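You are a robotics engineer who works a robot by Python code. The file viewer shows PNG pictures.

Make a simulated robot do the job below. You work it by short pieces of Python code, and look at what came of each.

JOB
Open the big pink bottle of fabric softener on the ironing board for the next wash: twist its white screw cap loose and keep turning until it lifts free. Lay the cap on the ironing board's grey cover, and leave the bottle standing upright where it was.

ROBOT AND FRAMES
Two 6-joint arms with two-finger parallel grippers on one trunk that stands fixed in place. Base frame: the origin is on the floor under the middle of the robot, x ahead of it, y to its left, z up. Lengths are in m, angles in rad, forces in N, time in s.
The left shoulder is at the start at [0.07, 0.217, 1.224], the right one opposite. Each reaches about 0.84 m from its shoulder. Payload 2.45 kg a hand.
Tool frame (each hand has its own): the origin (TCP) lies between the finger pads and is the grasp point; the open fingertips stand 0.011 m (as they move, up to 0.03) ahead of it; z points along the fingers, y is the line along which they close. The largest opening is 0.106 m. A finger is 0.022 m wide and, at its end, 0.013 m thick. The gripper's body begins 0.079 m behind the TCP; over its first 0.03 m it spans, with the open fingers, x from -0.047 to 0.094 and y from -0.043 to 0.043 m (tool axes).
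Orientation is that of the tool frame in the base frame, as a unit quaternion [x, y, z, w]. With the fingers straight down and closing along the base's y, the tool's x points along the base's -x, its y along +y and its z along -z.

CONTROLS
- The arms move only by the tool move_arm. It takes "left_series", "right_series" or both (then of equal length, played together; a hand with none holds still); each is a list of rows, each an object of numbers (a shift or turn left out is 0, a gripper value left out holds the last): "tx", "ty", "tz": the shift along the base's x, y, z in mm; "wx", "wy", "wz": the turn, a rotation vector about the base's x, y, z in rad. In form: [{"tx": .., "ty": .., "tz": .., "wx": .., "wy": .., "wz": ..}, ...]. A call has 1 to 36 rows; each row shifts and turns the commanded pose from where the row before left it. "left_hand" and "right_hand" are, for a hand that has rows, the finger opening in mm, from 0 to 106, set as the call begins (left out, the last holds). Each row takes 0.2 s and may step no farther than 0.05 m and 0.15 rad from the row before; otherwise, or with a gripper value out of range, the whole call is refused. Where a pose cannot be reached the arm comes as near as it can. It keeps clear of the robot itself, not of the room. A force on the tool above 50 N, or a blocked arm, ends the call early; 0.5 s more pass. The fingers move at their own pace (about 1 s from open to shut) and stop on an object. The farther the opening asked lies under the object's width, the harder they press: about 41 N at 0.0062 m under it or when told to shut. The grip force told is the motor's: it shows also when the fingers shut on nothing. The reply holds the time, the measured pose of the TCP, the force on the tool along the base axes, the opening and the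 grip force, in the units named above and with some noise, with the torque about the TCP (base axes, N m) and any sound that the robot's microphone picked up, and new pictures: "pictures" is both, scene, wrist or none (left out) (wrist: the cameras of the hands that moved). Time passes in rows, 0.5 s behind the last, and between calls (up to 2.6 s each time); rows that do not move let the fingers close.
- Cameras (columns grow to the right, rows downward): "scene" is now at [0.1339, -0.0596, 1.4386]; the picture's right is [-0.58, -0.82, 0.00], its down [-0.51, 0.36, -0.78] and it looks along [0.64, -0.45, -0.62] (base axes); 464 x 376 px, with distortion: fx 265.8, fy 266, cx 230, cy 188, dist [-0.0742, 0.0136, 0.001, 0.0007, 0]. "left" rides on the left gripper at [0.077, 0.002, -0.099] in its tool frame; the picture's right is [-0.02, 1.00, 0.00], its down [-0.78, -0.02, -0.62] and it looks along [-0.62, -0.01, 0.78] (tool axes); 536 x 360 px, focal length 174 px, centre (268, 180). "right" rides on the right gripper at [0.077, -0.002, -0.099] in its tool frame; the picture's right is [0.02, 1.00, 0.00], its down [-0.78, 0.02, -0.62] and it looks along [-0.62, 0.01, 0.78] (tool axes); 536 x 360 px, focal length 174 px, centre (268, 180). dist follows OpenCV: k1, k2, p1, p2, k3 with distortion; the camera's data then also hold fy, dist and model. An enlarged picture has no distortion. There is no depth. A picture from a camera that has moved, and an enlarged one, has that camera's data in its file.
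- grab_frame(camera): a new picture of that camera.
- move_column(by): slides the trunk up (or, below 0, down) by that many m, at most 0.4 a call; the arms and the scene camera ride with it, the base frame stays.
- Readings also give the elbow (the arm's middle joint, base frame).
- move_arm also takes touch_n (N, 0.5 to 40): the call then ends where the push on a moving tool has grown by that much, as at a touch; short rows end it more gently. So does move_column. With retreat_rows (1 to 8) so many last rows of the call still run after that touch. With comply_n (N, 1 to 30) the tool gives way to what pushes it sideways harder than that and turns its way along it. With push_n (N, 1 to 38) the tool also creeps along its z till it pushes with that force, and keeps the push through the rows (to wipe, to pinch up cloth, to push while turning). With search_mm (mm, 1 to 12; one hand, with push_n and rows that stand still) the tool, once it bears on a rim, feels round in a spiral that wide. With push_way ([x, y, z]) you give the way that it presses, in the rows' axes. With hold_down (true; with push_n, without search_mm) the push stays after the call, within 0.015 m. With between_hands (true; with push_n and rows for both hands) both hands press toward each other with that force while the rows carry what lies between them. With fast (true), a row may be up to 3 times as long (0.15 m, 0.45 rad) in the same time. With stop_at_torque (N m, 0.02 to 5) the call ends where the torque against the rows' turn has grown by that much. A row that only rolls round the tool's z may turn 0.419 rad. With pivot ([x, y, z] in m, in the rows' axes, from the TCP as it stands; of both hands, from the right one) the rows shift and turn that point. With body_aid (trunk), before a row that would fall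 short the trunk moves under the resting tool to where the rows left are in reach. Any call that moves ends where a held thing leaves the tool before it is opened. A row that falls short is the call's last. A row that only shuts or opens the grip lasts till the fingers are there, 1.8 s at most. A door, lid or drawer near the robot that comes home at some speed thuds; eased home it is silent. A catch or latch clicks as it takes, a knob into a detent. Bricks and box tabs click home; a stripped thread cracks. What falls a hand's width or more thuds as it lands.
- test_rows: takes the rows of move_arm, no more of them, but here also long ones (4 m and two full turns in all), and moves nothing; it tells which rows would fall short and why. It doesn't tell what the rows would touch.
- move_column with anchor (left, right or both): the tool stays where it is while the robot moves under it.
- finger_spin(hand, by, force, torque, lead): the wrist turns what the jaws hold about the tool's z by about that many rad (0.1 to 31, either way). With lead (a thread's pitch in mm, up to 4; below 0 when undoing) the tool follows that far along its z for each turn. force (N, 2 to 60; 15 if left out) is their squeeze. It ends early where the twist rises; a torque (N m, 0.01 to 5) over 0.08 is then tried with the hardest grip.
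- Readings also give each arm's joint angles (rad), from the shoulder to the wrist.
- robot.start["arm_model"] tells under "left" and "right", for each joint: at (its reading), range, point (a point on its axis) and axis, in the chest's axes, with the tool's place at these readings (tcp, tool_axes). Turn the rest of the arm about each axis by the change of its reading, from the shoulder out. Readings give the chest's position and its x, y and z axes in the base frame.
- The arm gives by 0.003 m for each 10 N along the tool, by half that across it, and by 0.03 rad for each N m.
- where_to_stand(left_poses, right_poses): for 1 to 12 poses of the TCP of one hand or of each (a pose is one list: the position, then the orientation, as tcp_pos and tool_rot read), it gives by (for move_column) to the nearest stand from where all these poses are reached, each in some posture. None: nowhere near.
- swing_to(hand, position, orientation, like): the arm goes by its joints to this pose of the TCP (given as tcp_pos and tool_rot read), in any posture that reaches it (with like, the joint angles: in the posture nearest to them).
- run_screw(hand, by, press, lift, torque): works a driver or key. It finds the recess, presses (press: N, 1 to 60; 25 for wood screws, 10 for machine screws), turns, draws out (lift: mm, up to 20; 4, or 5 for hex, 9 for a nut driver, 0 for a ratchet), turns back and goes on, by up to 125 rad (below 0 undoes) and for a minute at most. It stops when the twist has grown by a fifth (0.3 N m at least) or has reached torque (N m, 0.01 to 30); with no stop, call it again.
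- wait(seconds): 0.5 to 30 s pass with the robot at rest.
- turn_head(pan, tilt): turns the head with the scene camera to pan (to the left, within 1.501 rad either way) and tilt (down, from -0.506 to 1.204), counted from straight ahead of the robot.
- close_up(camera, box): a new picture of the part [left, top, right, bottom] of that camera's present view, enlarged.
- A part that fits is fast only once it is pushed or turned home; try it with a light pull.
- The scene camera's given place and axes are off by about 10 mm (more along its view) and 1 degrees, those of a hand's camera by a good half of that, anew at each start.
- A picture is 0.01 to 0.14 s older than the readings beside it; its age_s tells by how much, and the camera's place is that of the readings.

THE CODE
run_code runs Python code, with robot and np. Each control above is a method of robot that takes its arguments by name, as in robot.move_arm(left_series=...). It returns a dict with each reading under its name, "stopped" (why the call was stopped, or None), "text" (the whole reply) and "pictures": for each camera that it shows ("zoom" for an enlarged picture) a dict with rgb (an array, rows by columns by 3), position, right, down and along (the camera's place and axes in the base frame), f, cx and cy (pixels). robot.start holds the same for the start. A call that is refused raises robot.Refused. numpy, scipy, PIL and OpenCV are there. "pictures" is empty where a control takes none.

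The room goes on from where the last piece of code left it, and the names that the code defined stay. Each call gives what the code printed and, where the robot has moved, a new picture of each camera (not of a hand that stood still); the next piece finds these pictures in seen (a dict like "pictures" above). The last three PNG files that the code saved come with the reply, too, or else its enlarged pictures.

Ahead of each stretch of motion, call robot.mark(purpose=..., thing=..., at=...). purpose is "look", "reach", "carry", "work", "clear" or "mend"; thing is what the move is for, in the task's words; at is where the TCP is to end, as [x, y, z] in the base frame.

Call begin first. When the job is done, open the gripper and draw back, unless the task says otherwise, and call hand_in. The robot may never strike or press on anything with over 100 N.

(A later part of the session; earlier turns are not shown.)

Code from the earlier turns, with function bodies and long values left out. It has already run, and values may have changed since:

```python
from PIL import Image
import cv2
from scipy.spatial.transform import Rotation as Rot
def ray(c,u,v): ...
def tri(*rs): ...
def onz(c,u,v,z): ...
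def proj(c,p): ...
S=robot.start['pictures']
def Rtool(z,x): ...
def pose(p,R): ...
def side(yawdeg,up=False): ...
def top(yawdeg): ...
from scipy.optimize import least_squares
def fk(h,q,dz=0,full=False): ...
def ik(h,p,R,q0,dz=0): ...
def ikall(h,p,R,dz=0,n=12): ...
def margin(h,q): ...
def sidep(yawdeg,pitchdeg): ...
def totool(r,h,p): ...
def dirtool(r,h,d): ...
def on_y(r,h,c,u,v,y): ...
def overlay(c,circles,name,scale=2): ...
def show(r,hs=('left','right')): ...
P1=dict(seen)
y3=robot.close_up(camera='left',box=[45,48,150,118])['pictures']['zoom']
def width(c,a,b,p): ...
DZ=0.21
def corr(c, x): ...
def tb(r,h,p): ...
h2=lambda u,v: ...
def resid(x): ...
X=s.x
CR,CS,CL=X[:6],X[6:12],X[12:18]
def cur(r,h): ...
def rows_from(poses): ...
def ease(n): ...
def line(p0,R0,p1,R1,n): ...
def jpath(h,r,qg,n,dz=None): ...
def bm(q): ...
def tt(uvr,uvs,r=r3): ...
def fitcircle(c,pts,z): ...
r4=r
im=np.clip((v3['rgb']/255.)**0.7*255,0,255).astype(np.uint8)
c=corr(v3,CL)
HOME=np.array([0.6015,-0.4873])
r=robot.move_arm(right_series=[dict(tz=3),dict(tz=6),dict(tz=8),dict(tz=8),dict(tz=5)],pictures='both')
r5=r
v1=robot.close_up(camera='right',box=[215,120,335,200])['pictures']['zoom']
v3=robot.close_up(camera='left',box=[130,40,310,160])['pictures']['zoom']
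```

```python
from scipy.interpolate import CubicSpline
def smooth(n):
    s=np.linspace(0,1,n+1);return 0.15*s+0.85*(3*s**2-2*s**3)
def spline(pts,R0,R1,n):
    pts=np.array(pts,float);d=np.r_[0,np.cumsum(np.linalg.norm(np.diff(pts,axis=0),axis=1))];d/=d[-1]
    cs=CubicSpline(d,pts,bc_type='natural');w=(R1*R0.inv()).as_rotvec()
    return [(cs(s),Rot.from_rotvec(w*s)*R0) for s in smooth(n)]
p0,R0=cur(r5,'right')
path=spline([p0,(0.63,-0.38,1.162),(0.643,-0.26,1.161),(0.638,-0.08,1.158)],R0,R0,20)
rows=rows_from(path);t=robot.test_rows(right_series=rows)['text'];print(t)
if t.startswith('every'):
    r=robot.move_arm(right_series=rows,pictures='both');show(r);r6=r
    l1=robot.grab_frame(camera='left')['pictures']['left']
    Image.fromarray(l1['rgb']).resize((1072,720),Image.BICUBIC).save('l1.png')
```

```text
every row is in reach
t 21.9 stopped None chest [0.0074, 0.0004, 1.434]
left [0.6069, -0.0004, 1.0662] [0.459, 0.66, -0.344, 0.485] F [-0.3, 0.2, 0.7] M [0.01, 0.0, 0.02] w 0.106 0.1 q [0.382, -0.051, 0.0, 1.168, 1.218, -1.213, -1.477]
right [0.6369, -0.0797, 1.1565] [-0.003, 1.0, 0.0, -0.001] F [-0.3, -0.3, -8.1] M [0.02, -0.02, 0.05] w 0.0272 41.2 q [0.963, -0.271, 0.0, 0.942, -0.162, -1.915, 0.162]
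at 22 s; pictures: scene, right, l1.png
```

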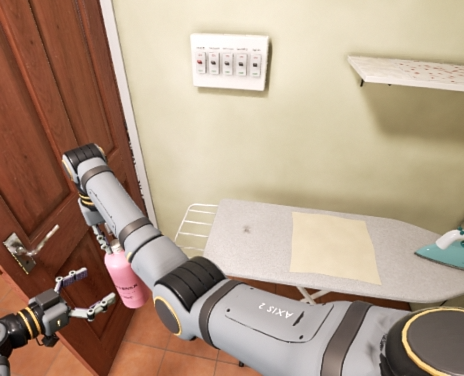

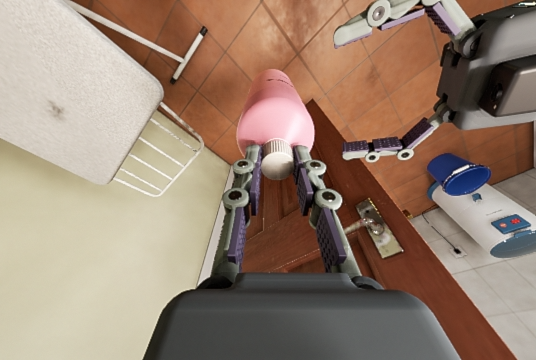

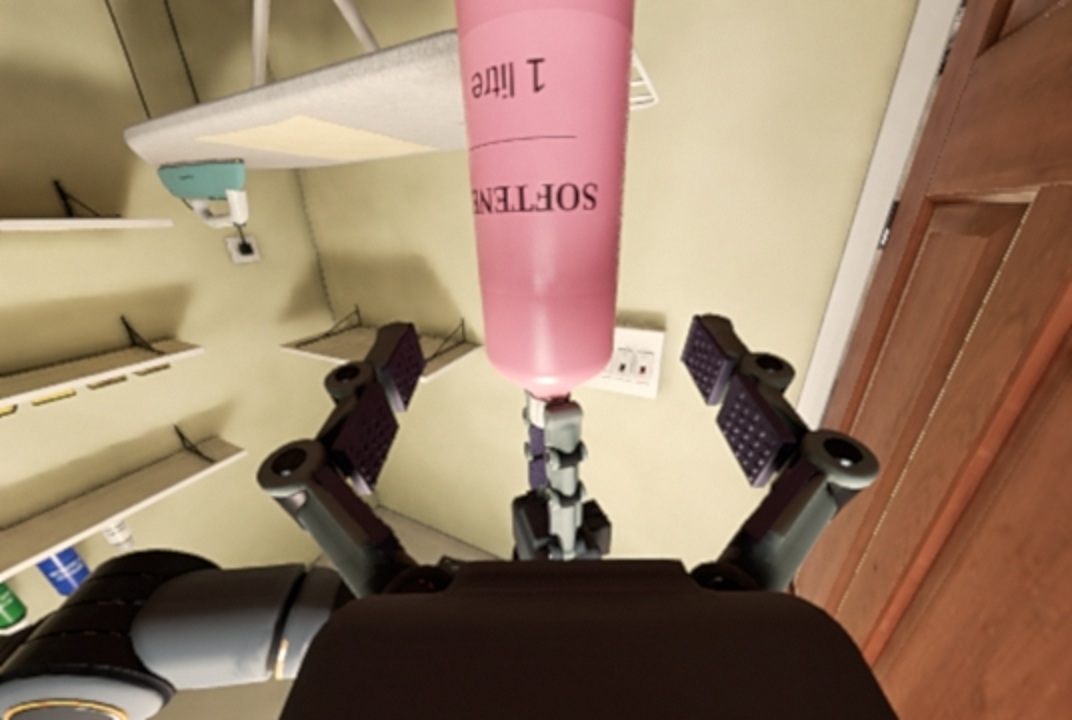

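```python
k1=robot.close_up(camera='left',box=[150,148,240,208])['pictures']['zoom']
k2=robot.close_up(camera='left',box=[315,148,405,208])['pictures']['zoom']
k3=robot.close_up(camera='left',box=[180,80,370,207])['pictures']['zoom']
for g,n in((k1,'g1.png'),(k2,'g2.png'),(k3,'g3.png')):
    im=np.clip((g['rgb']/255.)**0.55*255,0,255).astype(np.uint8)
    Image.fromarray(im).resize((1072,720),Image.BICUBIC).save(n)
```

```text
at 22 s; pictures: g1.png, g2.png, g3.png
```

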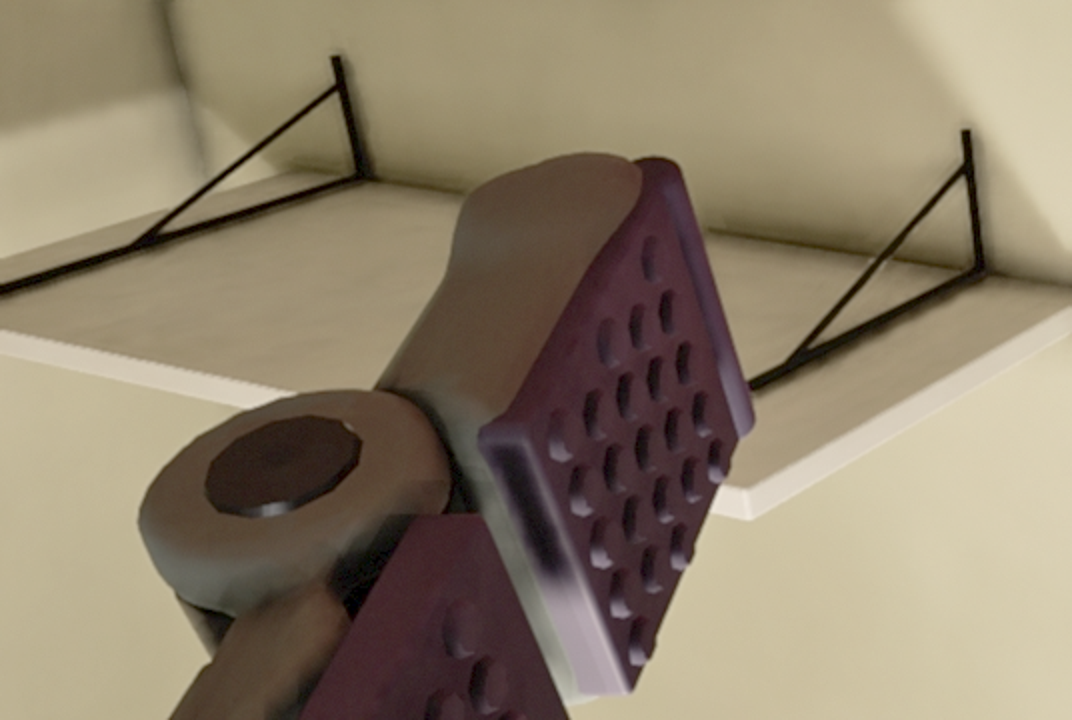

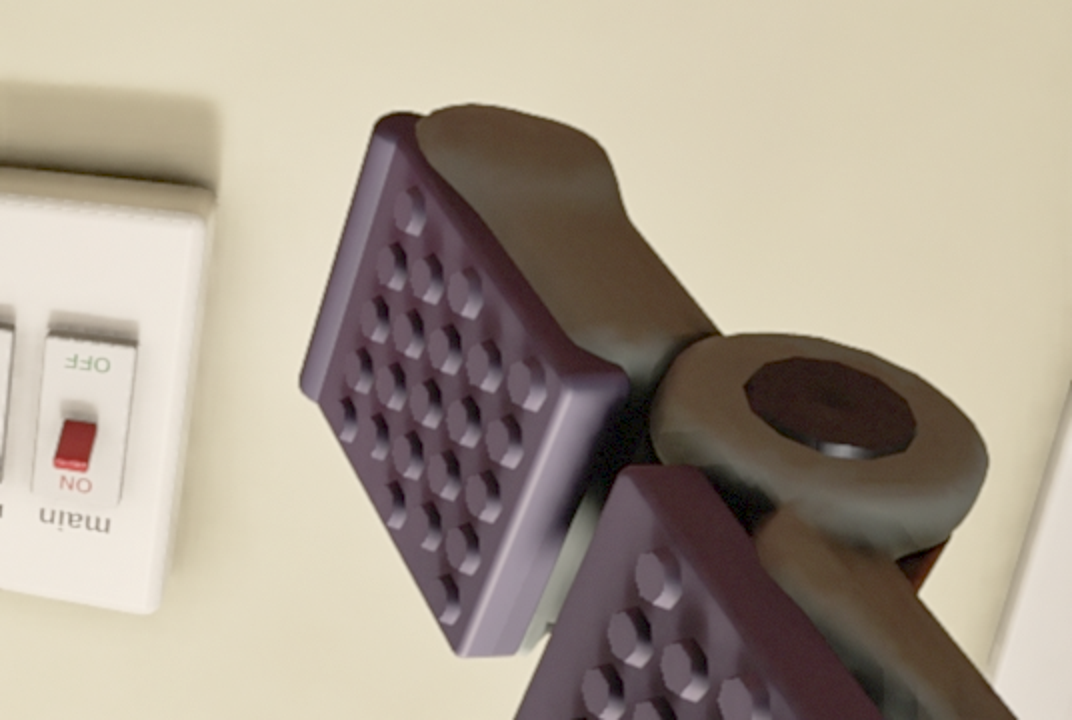

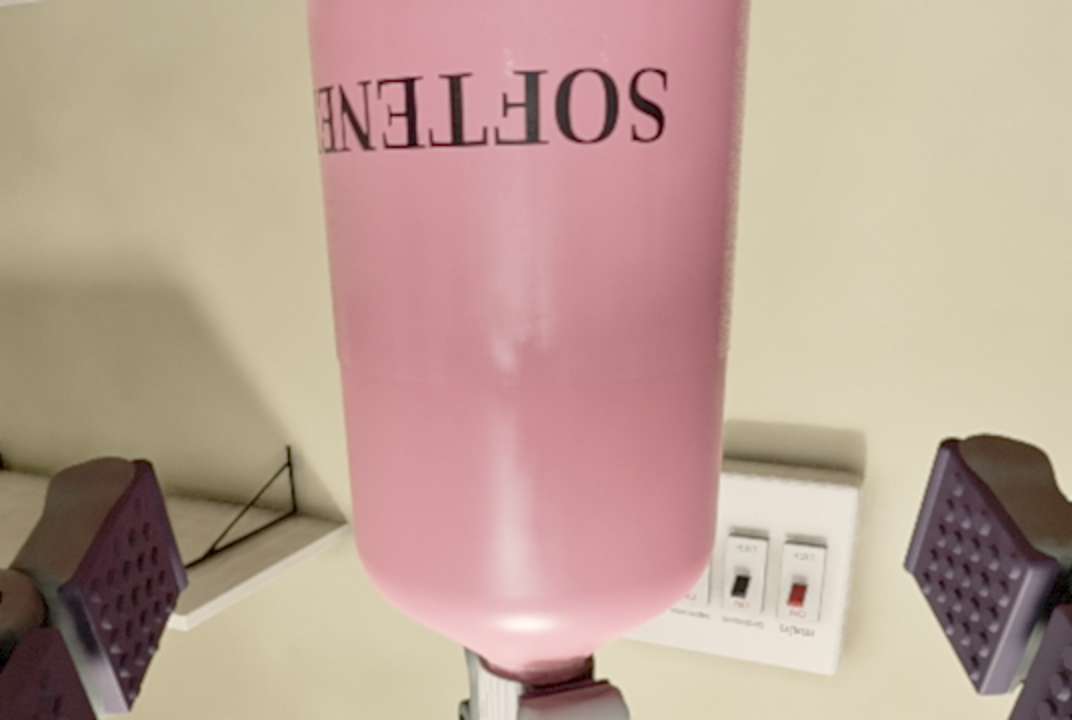

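```python
hw,zt,zb,yp,hx,hy,hz=X[21:28]
def resL(cl):
    o=[]
    T=lambda p:tb(r6,'left',p)
    for c,sg,uvs in((k1,-1,[(677,161),(755,427),(527,436),(631,694),(283,460)]),(k2,1,[(378,119),(299,390),(570,383),(456,656),(831,402)])):
        for p,uv in zip([(hw,sg*yp,zt),(-hw,sg*yp,zt),(hw,sg*yp,zb),(-hw,sg*yp,zb),(hx,sg*hy,hz)],uvs): o.extend((proj(corr(c,cl),T(p))-h2(*uv))/3)
    o.extend((proj(corr(y3,cl),[0.6007,-0.4876,1.118])-(78,228))/3)
    o.extend((proj(corr(v3_4,cl),tb(r4,'right',(0,0.027,0.029)))-(np.array([463.5,392])/4+[150,100]))/1.5) if 'v3_4' in globals() else None
    o.extend(cl[:3]/.005);o.extend(cl[3:]/.009);return np.array(o)
s=least_squares(resL,np.zeros(6),x_scale=.01);CL=s.x;print(CL,s.fun.round(1))
c=corr(k3,CL)
for a,b in(((308,10),(749,10)),((341,375),(725,375)),((352,520),(717,520))):
    o,d1=ray(c,*h2(*a));o,d2=ray(c,*h2(*b));e1=d1[:2]/np.linalg.norm(d1[:2]);e2=d2[:2]/np.linalg.norm(d2[:2])
    half=np.arccos(e1@e2)/2;m=(e1+e2)/np.linalg.norm(e1+e2);D=0.0405/np.sin(half);ax=o[:2]+m*D
    z=o[2]+D*np.cos(half)*d1[2]/np.linalg.norm(d1[:2]);print(ax,round(z,3),totool(r6,'left',[*ax,1.043]))
print('by right hand',tb(r6,'right',[0.0013,0,0.114]),totool(r6,'left',tb(r6,'right',[0.0013,0,0.114])))
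```

```text
[-0.0041 -0.0033 -0.0052 -0.0053 -0.0043  0.0034] [-1.1 -0.4 -1.3 -1.3  1.2 -1.5  1.3  1.3 -0.2  0.   1.1 -0.2  0.9 -0.8
 -1.  -0.  -0.9  1.7  0.1  0.5 -0.3  1.1 -0.8 -0.7 -1.  -0.6 -0.5  0.4]
[ 0.637  -0.0837] 0.99 [-0.0037  0.      0.0915]
[ 0.6382 -0.0852] 1.056 [-0.0043  0.0006  0.0932]
[ 0.638  -0.0841] 1.088 [-0.004   0.0008  0.0922]
by right hand [ 0.6354 -0.0797  1.0425] [-0.002  -0.0001  0.0875]
at 22 s; pictures: none, as the robot has not moved
```

```python
pL,RLc=cur(r6,'left');a=RLc.as_matrix()[:,2];goal=pL+0.083*a
rows=rows_from(line(pL,RLc,goal,RLc,7));t=robot.test_rows(left_series=rows)['text'];print(t,goal)
if t.startswith('every'):
    robot.mark(purpose='reach',thing='bottle of fabric softener',at=[float(x) for x in goal])
    r=robot.move_arm(left_series=rows);show(r)
    print(totool(r,'left',tb(r,'right',[0.0013,0,0.114])))
    if r['stopped'] is None:
        r=robot.move_arm(left_series=[{},{},{}],left_hand=70,pictures='both');show(r);r7=r
        v1=robot.close_up(camera='right',box=[215,120,335,200])['pictures']['zoom']
        v0=robot.close_up(camera='right',box=[180,50,420,210])['pictures']['zoom']
```

```text
every row is in reach [ 0.6338 -0.0751  1.0419]
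t 24.7 stopped None chest [0.0075, 0.0002, 1.434]
left [0.6338, -0.0761, 1.0448] [0.459, 0.66, -0.344, 0.485] F [0.4, 0.3, 0.2] M [0.0, -0.02, 0.03] w 0.106 0.1 q [0.555, -0.18, 0.0, 0.817, 1.182, -1.066, -1.625]
right [0.6364, -0.0796, 1.1566] [-0.003, 1.0, 0.0, -0.001] F [0.1, 0.2, -6.8] M [-0.06, -0.01, 0.0] w 0.0272 41.1 q [0.96, -0.272, 0.0, 0.946, -0.164, -1.916, 0.162]
[ 0.001  -0.0002  0.0041]
t 26.1 stopped None chest [0.0076, 0.0002, 1.434]
left [0.6339, -0.076, 1.0446] [0.459, 0.657, -0.344, 0.489] F [-1.4, 0.1, 0.2] M [-0.06, -0.14, 0.0] w 0.079 35.1 q [0.555, -0.18, 0.0, 0.813, 1.19, -1.065, -1.637]
right [0.6367, -0.0795, 1.1565] [-0.004, 1.0, 0.0, 0.001] F [1.9, -0.3, -7.5] M [-0.02, -0.03, -0.01] w 0.0272 40.8 q [0.96, -0.272, 0.0, 0.948, -0.168, -1.916, 0.162]
at 26 s; pictures: scene, left, 075_zoom.png, 076_zoom.png
```

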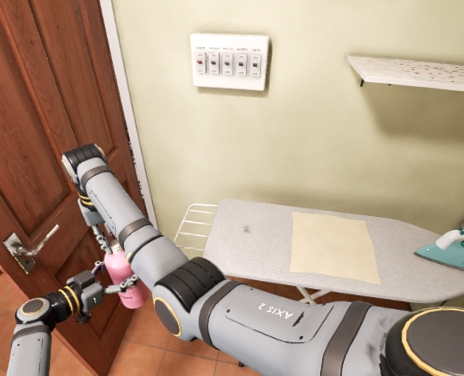

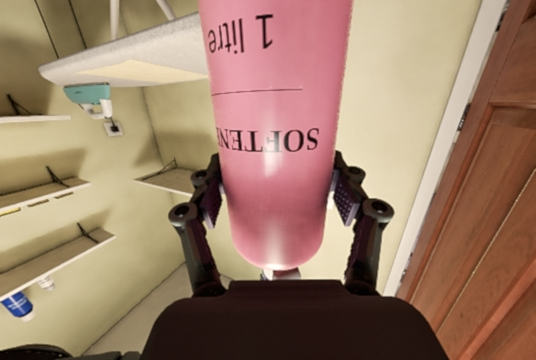

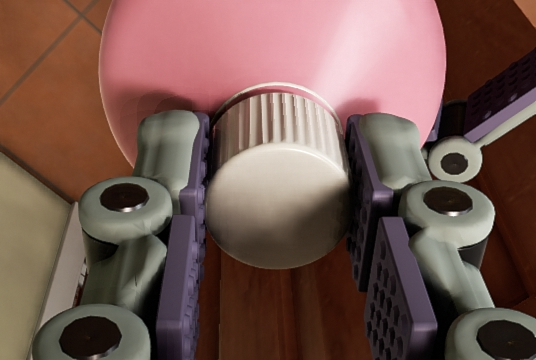

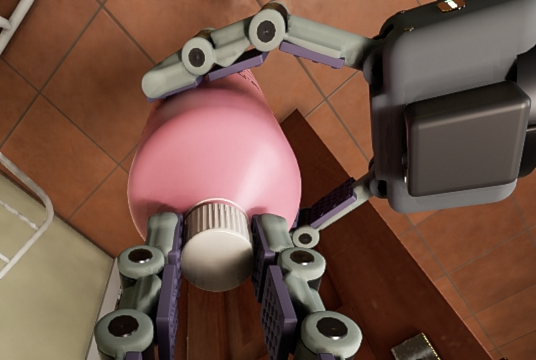

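```python
robot.mark(purpose='work',thing='white screw cap',at=[0.636,-0.0795,1.158])
rows=[dict(tz=-1.5),dict(tz=-1.5,wz=0.03),dict(wz=0.07),dict(wz=0.1),dict(wz=0.15),dict(wz=0.15,tz=0.1),dict(wz=0.15,tz=0.1),dict(wz=0.1,tz=0.1)]
r=robot.move_arm(right_series=rows,pivot=[-0.0013,0,-0.02],pictures='both');show(r);r8=r;print(r['text'][-300:])
v1=robot.close_up(camera='right',box=[215,120,335,200])['pictures']['zoom']
l1=robot.grab_frame(camera='left')['pictures']['left']
Image.fromarray(l1['rgb']).save('l1.png');Image.fromarray(v1['rgb']).save('v1.png')
```

```text
t 28.2 stopped None chest [0.0075, 0.0002, 1.434]
left [0.6324, -0.0767, 1.0461] [0.459, 0.657, -0.346, 0.487] F [-0.4, 1.0, -0.5] M [-0.08, 0.04, 0.03] w 0.079 34.7 q [0.559, -0.178, 0.0, 0.805, 1.194, -1.068, -1.639]
right [0.635, -0.0787, 1.157] [-0.368, 0.93, 0.0, 0.0] F [1.2, -1.1, -6.1] M [-0.02, -0.18, -0.04] w 0.0272 41.3 q [0.956, -0.276, 0.0, 0.953, -0.169, -1.916, -0.586]

right_elbow: [0.3219, -0.1359, 1.2942]
right joints allow a turn about the tool's z of: [3.491, -2.269]
trunk travel left (down, up): [-0.906, 0.034]
chest position: [0.0075, 0.0002, 1.434]
chest axes: [[1.0, 0.0, -0.0049], [0.0, 1.0, 0.0002], [0.0049, -0.0002, 1.0]]
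head pan, tilt: [-0.616, 0.667]
at 28 s; pictures: scene, right, l1.png, v1.png
```

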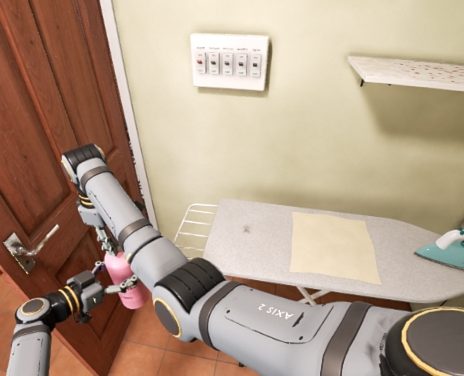

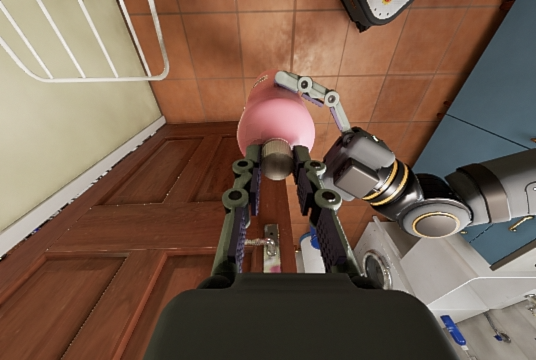

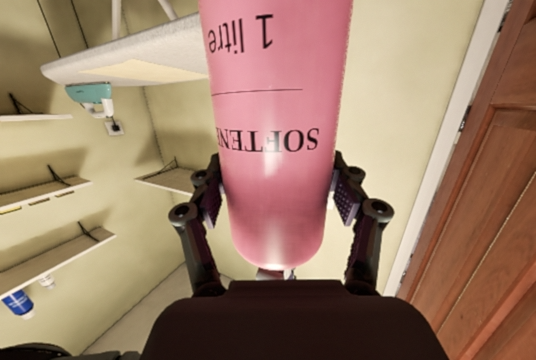

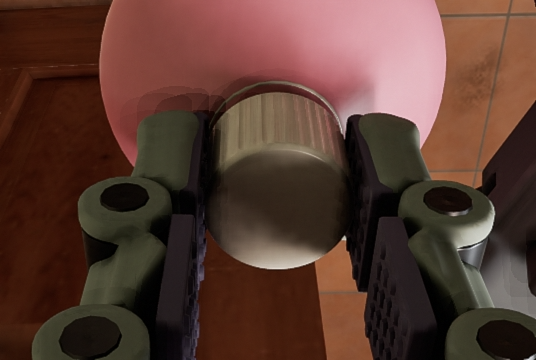

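```python
robot.mark(purpose='work',thing='white screw cap',at=[0.635,-0.079,1.165])
r=robot.finger_spin(hand='right',by=-12,force=20,torque=1.0,lead=-3);print(r['text']);r9=r
v1=robot.close_up(camera='right',box=[215,120,335,200])['pictures']['zoom']
v2=robot.close_up(camera='scene',box=[70,215,170,315])['pictures']['zoom']
l1=robot.grab_frame(camera='left')['pictures']['left']
Image.fromarray(l1['rgb']).save('l1.png');Image.fromarray(v1['rgb']).save('v1.png');Image.fromarray(v2['rgb']).save('v2.png')
```

```text
t: 48.3
left_tcp_pos: [0.6326, -0.0769, 1.0459]
left_tool_rot: [0.46, 0.657, -0.347, 0.486]
left_contact_force: [-0.5, 0.3, -1.1]
left_moment: [0.03, 0.01, -0.03]
left_width: 0.079
left_finger_force: 34.9
left_joint angles: [0.56, -0.178, 0.0, 0.803, 1.194, -1.068, -1.637]
left_elbow: [0.2517, 0.1642, 1.204]
right_tcp_pos: [0.6354, -0.079, 1.1674]
right_tool_rot: [0.972, -0.236, -0.006, -0.001]
right_contact_force: [0.5, -0.1, -0.7]
right_moment: [0.01, 0.02, 0.01]
right_width: 0.0269
right_finger_force: 40.7
right_joint angles: [0.979, -0.271, 0.0, 0.944, -0.155, -1.941, -2.496]
right_elbow: [0.3261, -0.1383, 1.2993]
trunk travel left (down, up): [-0.907, 0.033]
chest position: [0.0076, 0.0002, 1.434]
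chest axes: [[1.0, 0.0, -0.005], [0.0, 1.0, 0.0001], [0.005, -0.0001, 1.0]]
head pan, tilt: [-0.616, 0.667]
fingers rolled: -5.061
strokes: 3
stopped: it has come off its thread and is still held
at 48 s; pictures: scene, right, l1.png, v1.png, v2.png
```

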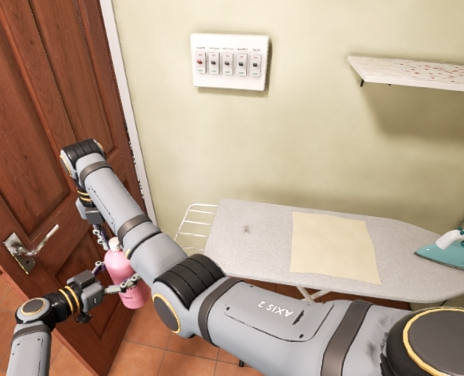

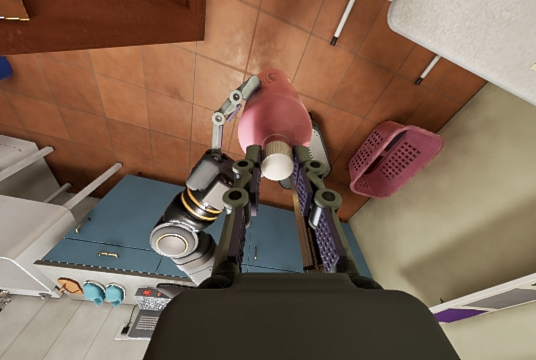

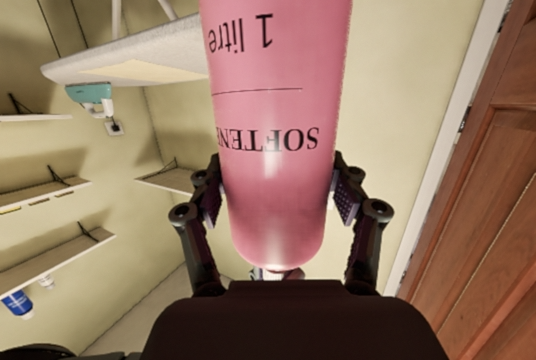

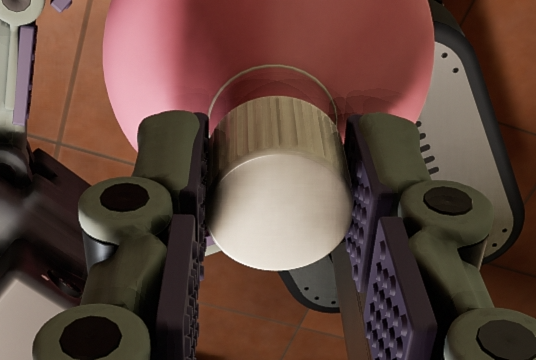

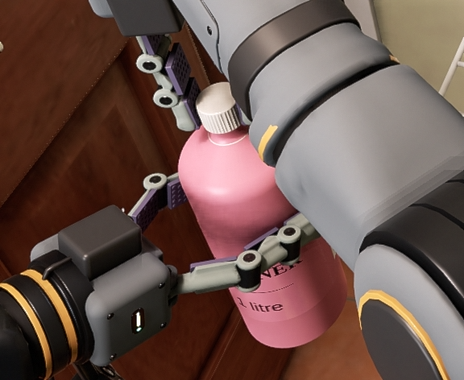

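```python
sc=robot.close_up(camera='scene',box=[195,190,325,295])['pictures']['zoom']
c=corr(sc,CS)
print('cloth corner',tri(ray(corr(S['right'],CR),252,124),ray(corr(P1['right'],CR),255,105),ray(corr(S['scene'],CS),300.5,228)))
CAPXY=np.array([0.517,-0.508])
overlay(c,[(*CAPXY,0.872,0.014),(*HOME,0.872,0.04)],'o1.png')
p0,R0=cur(r9,'right')
up=[(p0+[0,0,z],R0) for z in (0,0.004,0.011,0.018)]
path=spline([up[-1][0],(0.638,-0.10,1.191),(0.645,-0.2,1.178),(0.628,-0.32,1.125),(0.57,-0.43,1.025),(0.525,-0.498,0.95),(*CAPXY,0.918)],R0,top(0),26)
w=(top(0)*R0.inv()).as_rotvec();print(w)
path=[(p,Rot.from_rotvec(w*s)*R0) for (p,_),s in zip(path,ease(26))]
rowsC=rows_from(up+path[1:])
print(max(np.linalg.norm([x['tx'],x['ty'],x['tz']]) for x in rowsC),max(np.linalg.norm([x['wx'],x['wy'],x['wz']]) for x in rowsC))
print(robot.test_rows(right_series=rowsC+[dict(tz=-22)])['text'])
for p,_ in path[:8]: print(p)
```

```text
cloth corner (array([ 0.4486, -0.5402,  0.8758]), [0.0014, 0.0013, 0.0001])
[-0.0165  0.0027 -2.6652]
30.230533915800166 0.12798408831231448
every row is in reach
[ 0.6354 -0.079   1.1854]
[ 0.636  -0.0841  1.1869]
[ 0.6371 -0.0929  1.1894]
[ 0.6386 -0.1052  1.1919]
[ 0.6404 -0.1208  1.1931]
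[ 0.6422 -0.1396  1.1922]
[ 0.6438 -0.161   1.1887]
[ 0.6448 -0.1847  1.1826]
at 48 s; pictures: scene, o1.png
```

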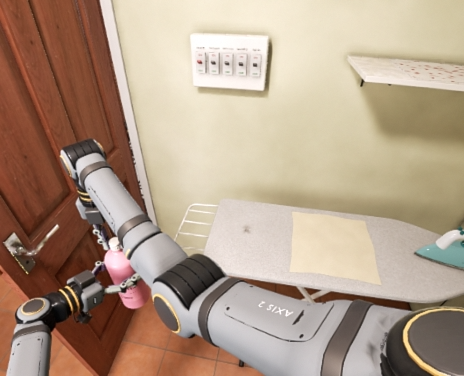

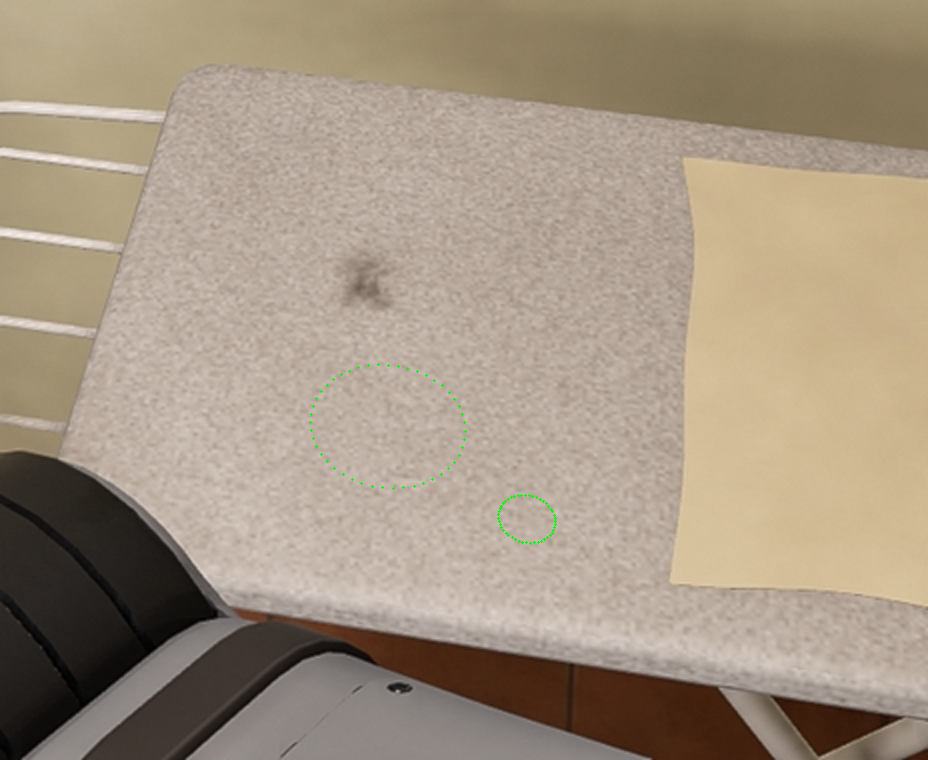

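```python
P,T=fk('right',r9['right_joint angles'],DZ);off=np.array(r9['right_tcp_pos'])-P;print(off)
for xy in [(0.517,-0.508),(0.51,-0.505),(0.505,-0.51),(0.52,-0.52),(0.59,-0.40),(0.60,-0.39)]:
    q,e=ik('right',np.array([*xy,0.903])-off,top(0),np.array([0.6,0.5,0,0.6,0.4,-1.3,-0.4]),DZ);print(xy,q.round(2),round(e,4))
```

```text
[ 0.006  -0.0004 -0.0025]
(0.517, -0.508) [ 0.64  0.52  0.    0.53  0.43 -1.27 -0.46] 0.0
(0.51, -0.505) [ 0.57  0.53  0.    0.64  0.45 -1.3  -0.43] 0.0
(0.505, -0.51) [ 0.55  0.54  0.    0.65  0.47 -1.31 -0.44] 0.0
(0.52, -0.52) [ 0.78  0.52  0.    0.31  0.39 -1.18 -0.53] 0.0
(0.59, -0.4) [ 0.92  0.3   0.    0.19  0.2  -1.12 -0.32] 0.0043
(0.6, -0.39) [ 0.93  0.28  0.    0.19  0.18 -1.11 -0.3 ] 0.0083
at 48 s; pictures: none, as the robot has not moved
```

```python
robot.mark(purpose='carry',thing='white screw cap',at=[0.517,-0.508,0.904])
r=robot.move_arm(right_series=rowsC,pictures='both');show(r);r10=r
v1=robot.close_up(camera='right',box=[200,100,350,200])['pictures']['zoom']
n1=robot.close_up(camera='scene',box=[85,222,155,280])['pictures']['zoom']
n2=robot.close_up(camera='left',box=[220,225,330,298])['pictures']['zoom']
```

```text
t 55.4 stopped None chest [0.0063, -0.0013, 1.4332]
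left [0.6332, -0.0773, 1.0454] [0.46, 0.657, -0.347, 0.487] F [0.2, 0.0, -2.1] M [0.02, -0.01, 0.0] w 0.079 34.7 q [0.562, -0.178, 0.0, 0.799, 1.196, -1.068, -1.639]
right [0.5168, -0.5073, 0.9163] [-0.004, 1.0, 0.002, -0.002] F [-0.5, 0.6, -0.3] M [0.02, 0.0, 0.05] w 0.0269 41.1 q [0.588, 0.529, 0.0, 0.654, 0.449, -1.337, -0.431]
at 55 s; pictures: scene, right, 091_zoom.png, 092_zoom.png, 093_zoom.png
```

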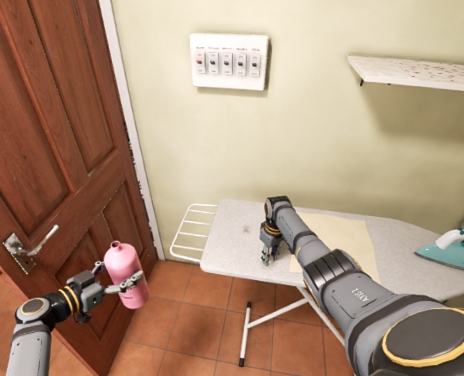

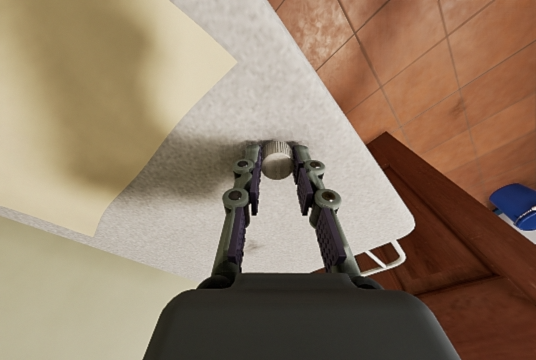

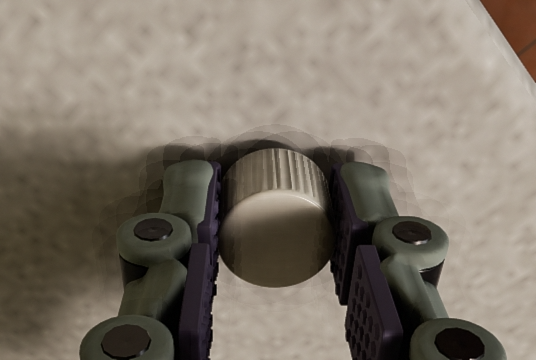

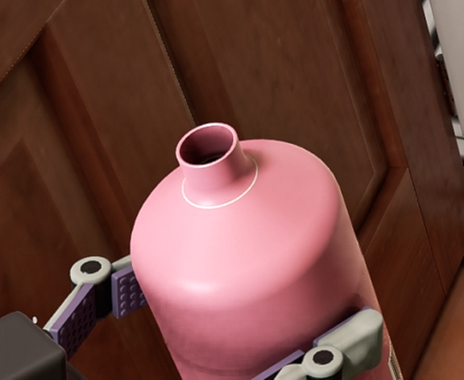

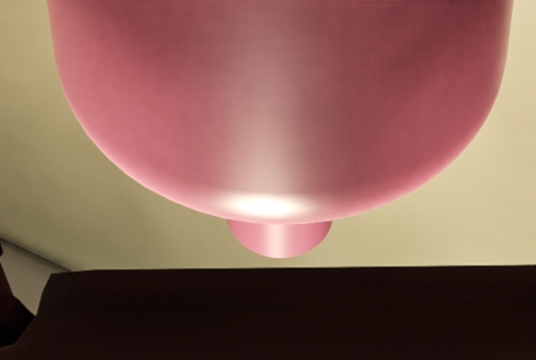

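```python
r=robot.move_arm(right_series=[dict(tz=-4),dict(tz=-3)]+[dict(tz=-2)]*7,touch_n=2.5,pictures='wrist');show(r,['right']);r11=r
v1=robot.close_up(camera='right',box=[200,100,350,200])['pictures']['zoom']
```

```text
t 56.6 stopped stopped in row 4 (right hand): the force on the tool changed by as much as was asked; the commanded pose now lies on the row's line, as far along as the tool got chest [0.0068, -0.0016, 1.4331]
right [0.5182, -0.5075, 0.9117] [-0.004, 1.0, 0.002, -0.002] F [-0.4, 0.5, -0.1] M [-0.02, 0.03, -0.01] w 0.0269 40.9 q [0.616, 0.524, 0.0, 0.6, 0.44, -1.312, -0.449]
at 57 s; pictures: scene, right, 096_zoom.png
```

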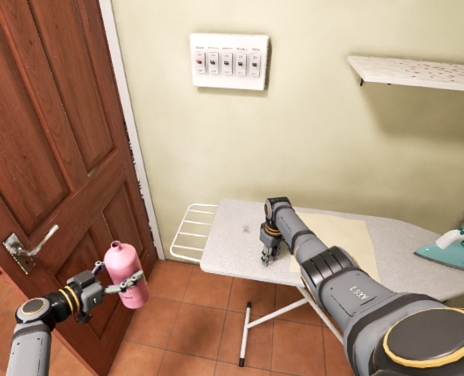

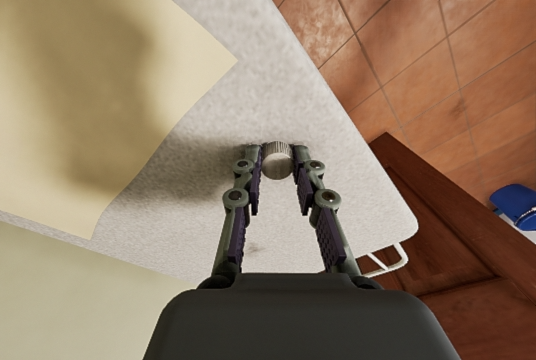

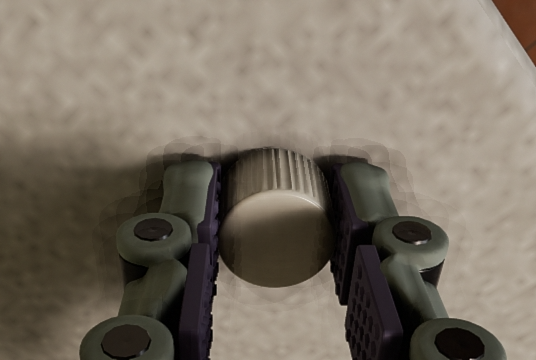

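```python
cc=robot.close_up(camera='right',box=[193,31,283,91])['pictures']['zoom']
g=cc['rgb'].astype(float);m=(g[...,0]-g[...,2])>32;m[:,400:]=0
ys,xs=np.nonzero(cv2.morphologyEx(m.astype(np.uint8),cv2.MORPH_OPEN,np.ones((3,3))));i=xs.argmax();print(xs[i],ys[i])
print(tri(ray(corr(cc,CR),xs[i],ys[i]),ray(corr(S['right'],CR),252,124),ray(corr(sc,CS),*h2(670,583))))
print(tri(ray(corr(cc,CR),xs[i],ys[i]),ray(corr(sc,CS),*h2(670,583))))
print(tri(ray(corr(cc,CR),xs[i],ys[i]),ray(corr(S['right'],CR),252,124)))
print('stain',tri(ray(corr(seen['right'],CR),252,247),ray(corr(r6['pictures']['right'],CR),55,106),ray(corr(sc,CS),*h2(366,284))))
print('rim',tb(r11,'right',[0,0,0.0305]))
v2=robot.close_up(camera='scene',box=[245,235,300,280])['pictures']['zoom']
v3=robot.close_up(camera='left',box=[140,20,230,80])['pictures']['zoom']
```

```text
270 175
(array([ 0.4487, -0.5374,  0.876 ]), [0.0016, 0.0016, 0.0008])
(array([ 0.4483, -0.5355,  0.8796]), [0.0002, 0.0002])
(array([ 0.4492, -0.5378,  0.8721]), [0.0014, 0.0014])
stain (array([ 0.6769, -0.5343,  0.8757]), [0.0021, 0.0039, 0.0056])
rim [ 0.5181 -0.5074  0.8812]
at 57 s; pictures: 098_zoom.png, 099_zoom.png, 100_zoom.png
```

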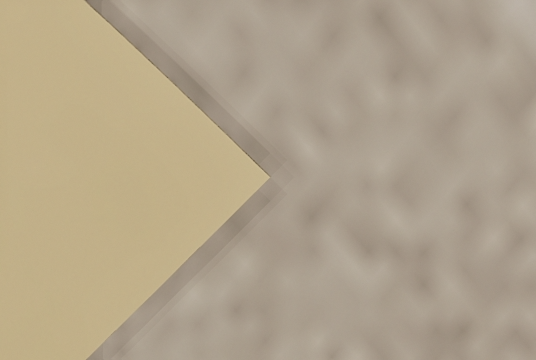

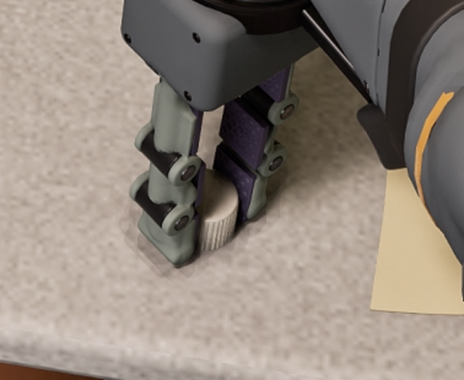

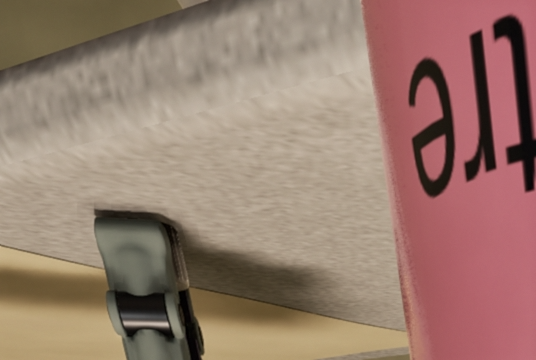

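```python
c=corr(n1,CS)
for z in (1.138,1.1415,1.145): print(z,onz(c,208,145,z))
NECK=np.array([0.6355,-0.0795])
p0,R0=cur(r11,'right')
robot.mark(purpose='clear',thing='white screw cap',at=[0.52,-0.505,0.95])
r=robot.move_arm(right_series=[{},{},{},dict(tz=6),dict(tz=14),dict(tz=20)],right_hand=42,pictures='both');show(r,['right']);r12=r
v1=robot.close_up(camera='right',box=[200,80,350,180])['pictures']['zoom']
v2=robot.close_up(camera='scene',box=[245,235,300,280])['pictures']['zoom']
```

```text
1.138 [ 0.6364 -0.0812  1.138 ]
1.1415 [ 0.6329 -0.0811  1.1415]
1.145 [ 0.6295 -0.081   1.145 ]
t 58.8 stopped None chest [0.006, -0.0013, 1.4332]
right [0.5166, -0.5068, 0.9508] [-0.004, 1.0, 0.002, -0.003] F [0.3, 0.3, -1.2] M [0.0, -0.02, 0.0] w 0.0421 0.1 q [0.531, 0.569, 0.0, 0.836, 0.49, -1.461, -0.379]
at 59 s; pictures: scene, right, 102_zoom.png, 103_zoom.png
```

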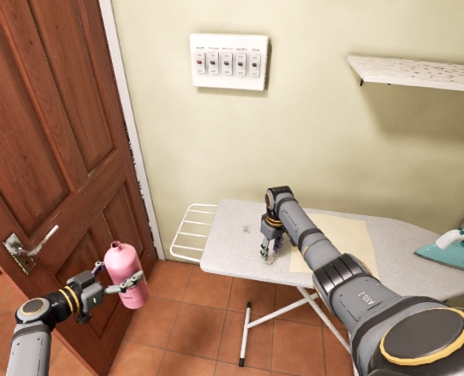

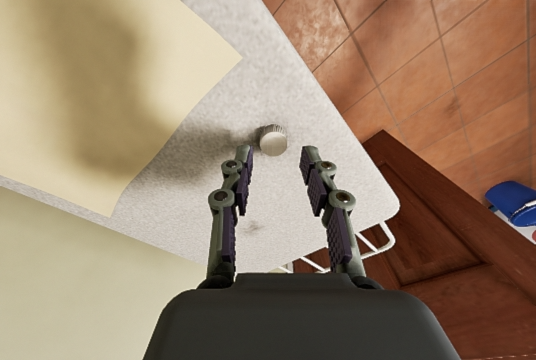

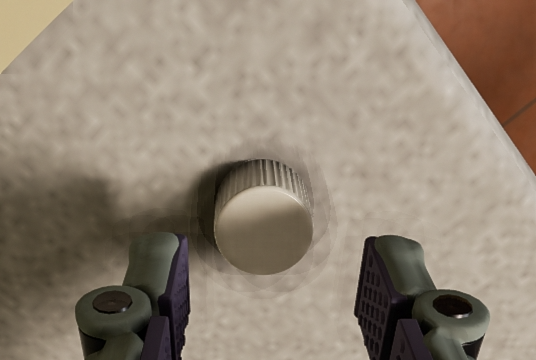

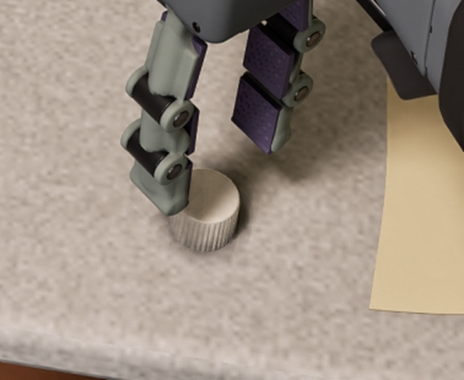

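```python
p0,R0=cur(r12,'right')
path=spline([p0,(0.565,-0.44,1.035),(0.628,-0.32,1.13),(0.645,-0.2,1.182),(0.639,-0.115,1.192),(0.6352,-0.0805,1.188)],R0,top(0),22)
last=path[-1][0]
path+=[(np.array([0.635,-0.080,z]),top(0)) for z in (1.182,1.173,1.166,1.163)]
rows=rows_from(path);t=robot.test_rows(right_series=rows)['text'];print(t,max(np.linalg.norm([x['tx'],x['ty'],x['tz']]) for x in rows))
if t.startswith('every'):
    robot.mark(purpose='reach',thing='bottle of fabric softener',at=[0.635,-0.080,1.156])
    r=robot.move_arm(right_series=rows,pictures='both');show(r);r13=r
    v1=robot.close_up(camera='right',box=[215,120,335,200])['pictures']['zoom']
    v2=robot.close_up(camera='scene',box=[85,215,155,273])['pictures']['zoom']
    v3=robot.close_up(camera='left',box=[220,225,330,298])['pictures']['zoom']
    Image.fromarray(v1['rgb']).resize((1072,720),Image.BICUBIC).save('v1.png')
    Image.fromarray(v2['rgb']).resize((928,760),Image.BICUBIC).save('v2.png')
    Image.fromarray(v3['rgb']).save('v3.png')
```

```text
every row is in reach 34.78579007763341
t 65.2 stopped None chest [0.0076, -0.0003, 1.433]
left [0.6336, -0.0766, 1.0437] [0.46, 0.657, -0.347, 0.486] F [-0.1, -0.3, -0.9] M [0.02, 0.03, 0.01] w 0.079 34.9 q [0.564, -0.178, 0.0, 0.792, 1.197, -1.066, -1.644]
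right [0.6347, -0.0803, 1.1648] [0.001, 1.0, 0.0, -0.001] F [0.4, 0.8, 0.4] M [-0.02, 0.01, 0.0] w 0.0421 0.1 q [0.963, -0.274, 0.0, 0.965, -0.168, -1.936, 0.168]
at 65 s; pictures: scene, right, v1.png, v2.png, v3.png
```

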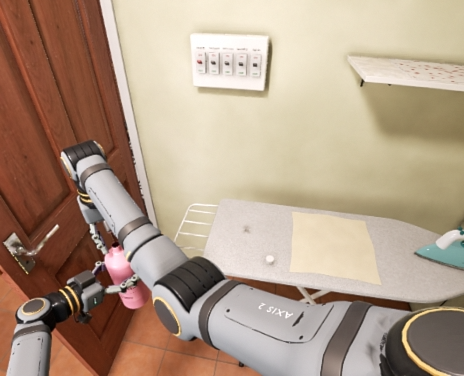

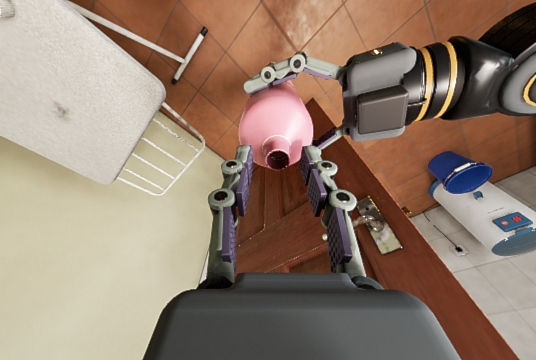

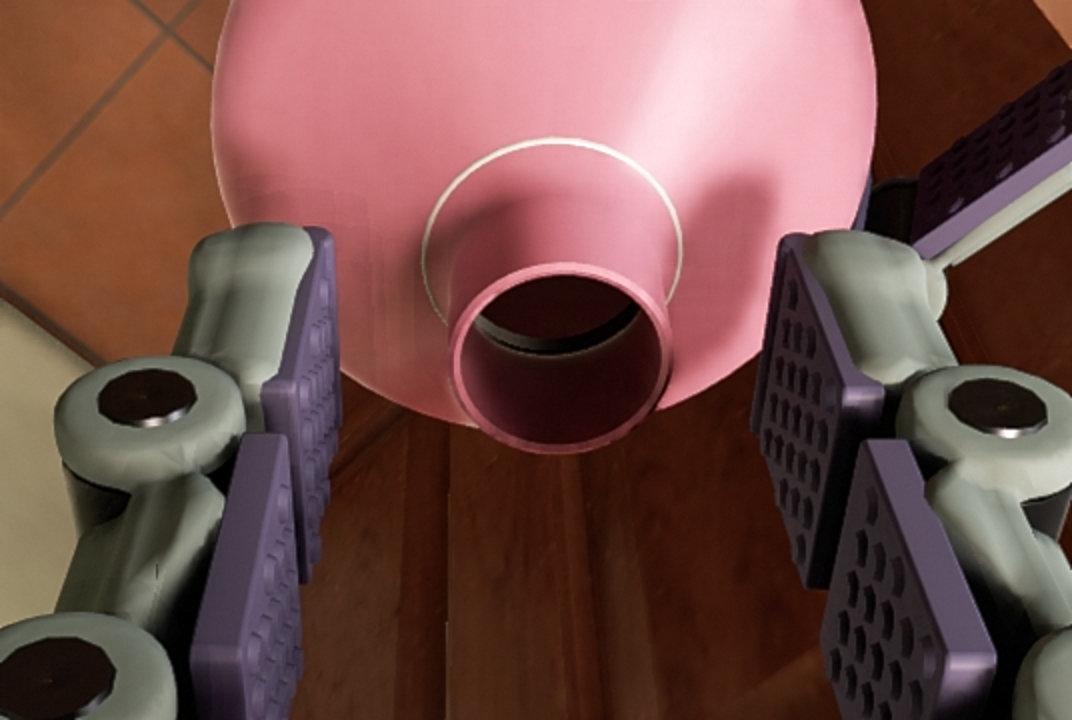

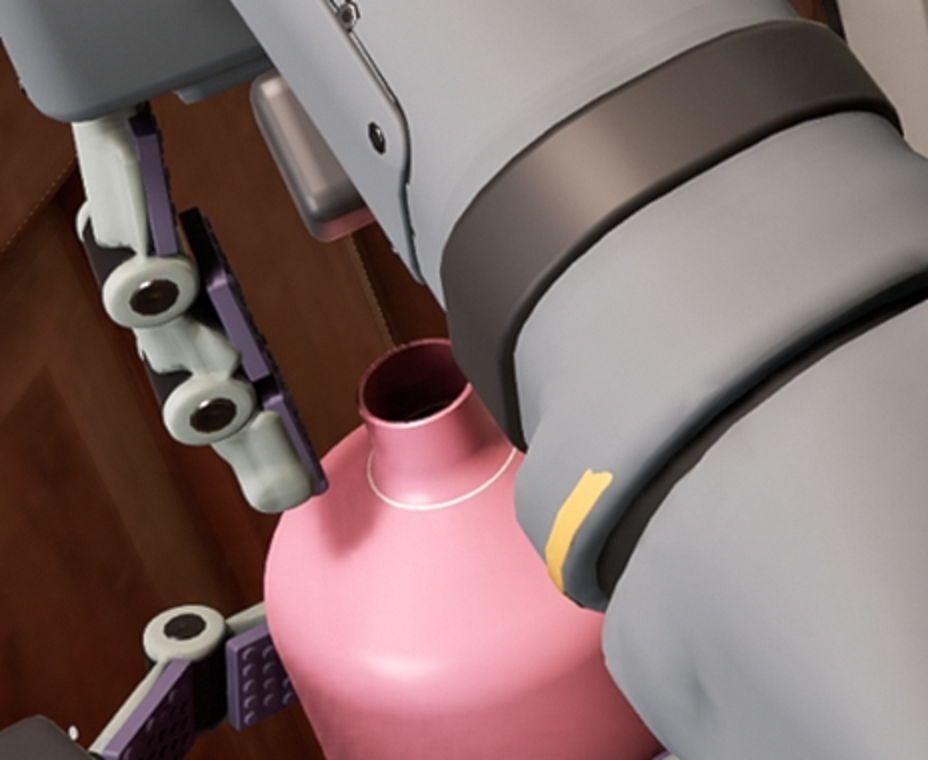

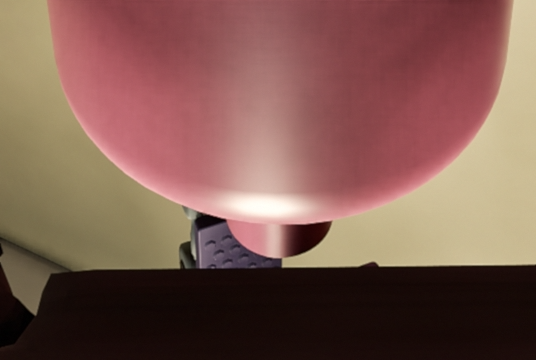

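```python
c=corr(v1,CR);c3=corr(v3,CL)
rim=[(560,262),(448,362),(560,455),(673,360),(481,289),(641,289),(480,428),(641,427)]
ring=[(553,140),(424,255),(681,250),(462,171),(645,171),(438,311),(669,299)]
for z in (1.138,1.140,1.142,1.144):
    f=fitcircle(c,rim,z);print(z,f,totool(r13,'right',[f[0],f[1],z]),'left px',proj(c3,[f[0],f[1],z]),proj(c3,[f[0]-f[2]*0.336,f[1]+f[2]*0.942,z]))
for z in (1.118,1.120,1.122,1.124):
    f=fitcircle(c,ring,z);print('ring',z,f)
for p in [(0.011,-0.021,0.0285),(-0.011,-0.021,0.0285),(0.011,-0.021,0.01),(-0.011,-0.021,0.01),(0.011,0.021,0.0285),(-0.011,0.021,0.0285)]: print(p,proj(c3,tb(r13,'right',p)))
c2=corr(v2,CS)
print('tip',proj(c2,tb(r13,'right',(0.011,0.021,0.0285)))*2,'obs (327,492)')
print(tri(ray(c,*h2(560.5,358)),ray(c2,*h2(418,382))))
```

```text
1.138 [ 0.6362 -0.0797  0.0111] [-0.0016  0.0006  0.0268] left px [270.1078 219.1923] [272.0591 269.4528]
1.14 [ 0.635  -0.0799  0.0109] [-0.0003  0.0004  0.0248] left px [263.9591 227.7456] [265.4837 277.5605]
1.142 [ 0.6337 -0.08    0.0107] [0.001  0.0003 0.0228] left px [257.847  236.2482] [258.9628 285.6012]
1.144 [ 0.6324 -0.0802  0.0106] [0.0022 0.0001 0.0208] left px [251.7709 244.7006] [252.4956 293.5756]
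ring 1.118 [ 0.6359 -0.0797  0.0138]
ring 1.12 [ 0.6348 -0.0799  0.0136]
ring 1.122 [ 0.6337 -0.08    0.0135]
ring 1.124 [ 0.6326 -0.0801  0.0133]
(0.011, -0.021, 0.0285) [179.5047 151.0636]
(-0.011, -0.021, 0.0285) [273.6307 124.4408]
(0.011, -0.021, 0.01) [183.076  213.7092]
(-0.011, -0.021, 0.01) [273.7703 185.9276]
(0.011, 0.021, 0.0285) [246.0917 327.4234]
(-0.011, 0.021, 0.0285) [359.8714 286.8547]
tip [325.661  480.5273] obs (327,492)
(array([ 0.6345, -0.0799,  1.1397]), [0.0001, 0.0001])
at 65 s; pictures: none, as the robot has not moved
```

```python
r=robot.move_arm(right_series=[dict(tx=0.3,ty=0.2,tz=-5),dict(tz=-4.5)]);show(r,['right'])
r=robot.move_arm(right_series=[{},{},{}],right_hand=0,pictures='wrist');show(r);r14=r
v1=robot.close_up(camera='right',box=[215,120,335,200])['pictures']['zoom']
v2=robot.close_up(camera='scene',box=[85,215,155,273])['pictures']['zoom']
```

```text
t 66.2 stopped None chest [0.0076, -0.0002, 1.433]
right [0.6343, -0.0813, 1.1551] [0.001, 1.0, 0.0, -0.001] F [0.6, 0.4, 0.0] M [-0.02, 0.05, -0.01] w 0.0421 0.0 q [0.944, -0.274, 0.0, 0.965, -0.169, -1.918, 0.166]
t 67.6 stopped None chest [0.0076, -0.0003, 1.433]
left [0.6333, -0.077, 1.0437] [0.461, 0.657, -0.347, 0.486] F [-1.1, -2.3, -0.1] M [0.1, -0.07, -0.03] w 0.079 34.6 q [0.564, -0.18, 0.0, 0.796, 1.194, -1.066, -1.642]
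right [0.6353, -0.0814, 1.154] [0.001, 1.0, 0.001, -0.001] F [0.6, 2.3, 0.4] M [0.12, 0.01, 0.02] w 0.0216 41.2 q [0.944, -0.272, 0.0, 0.965, -0.168, -1.916, 0.166]
at 68 s; pictures: scene, right, 113_zoom.png, 114_zoom.png
```

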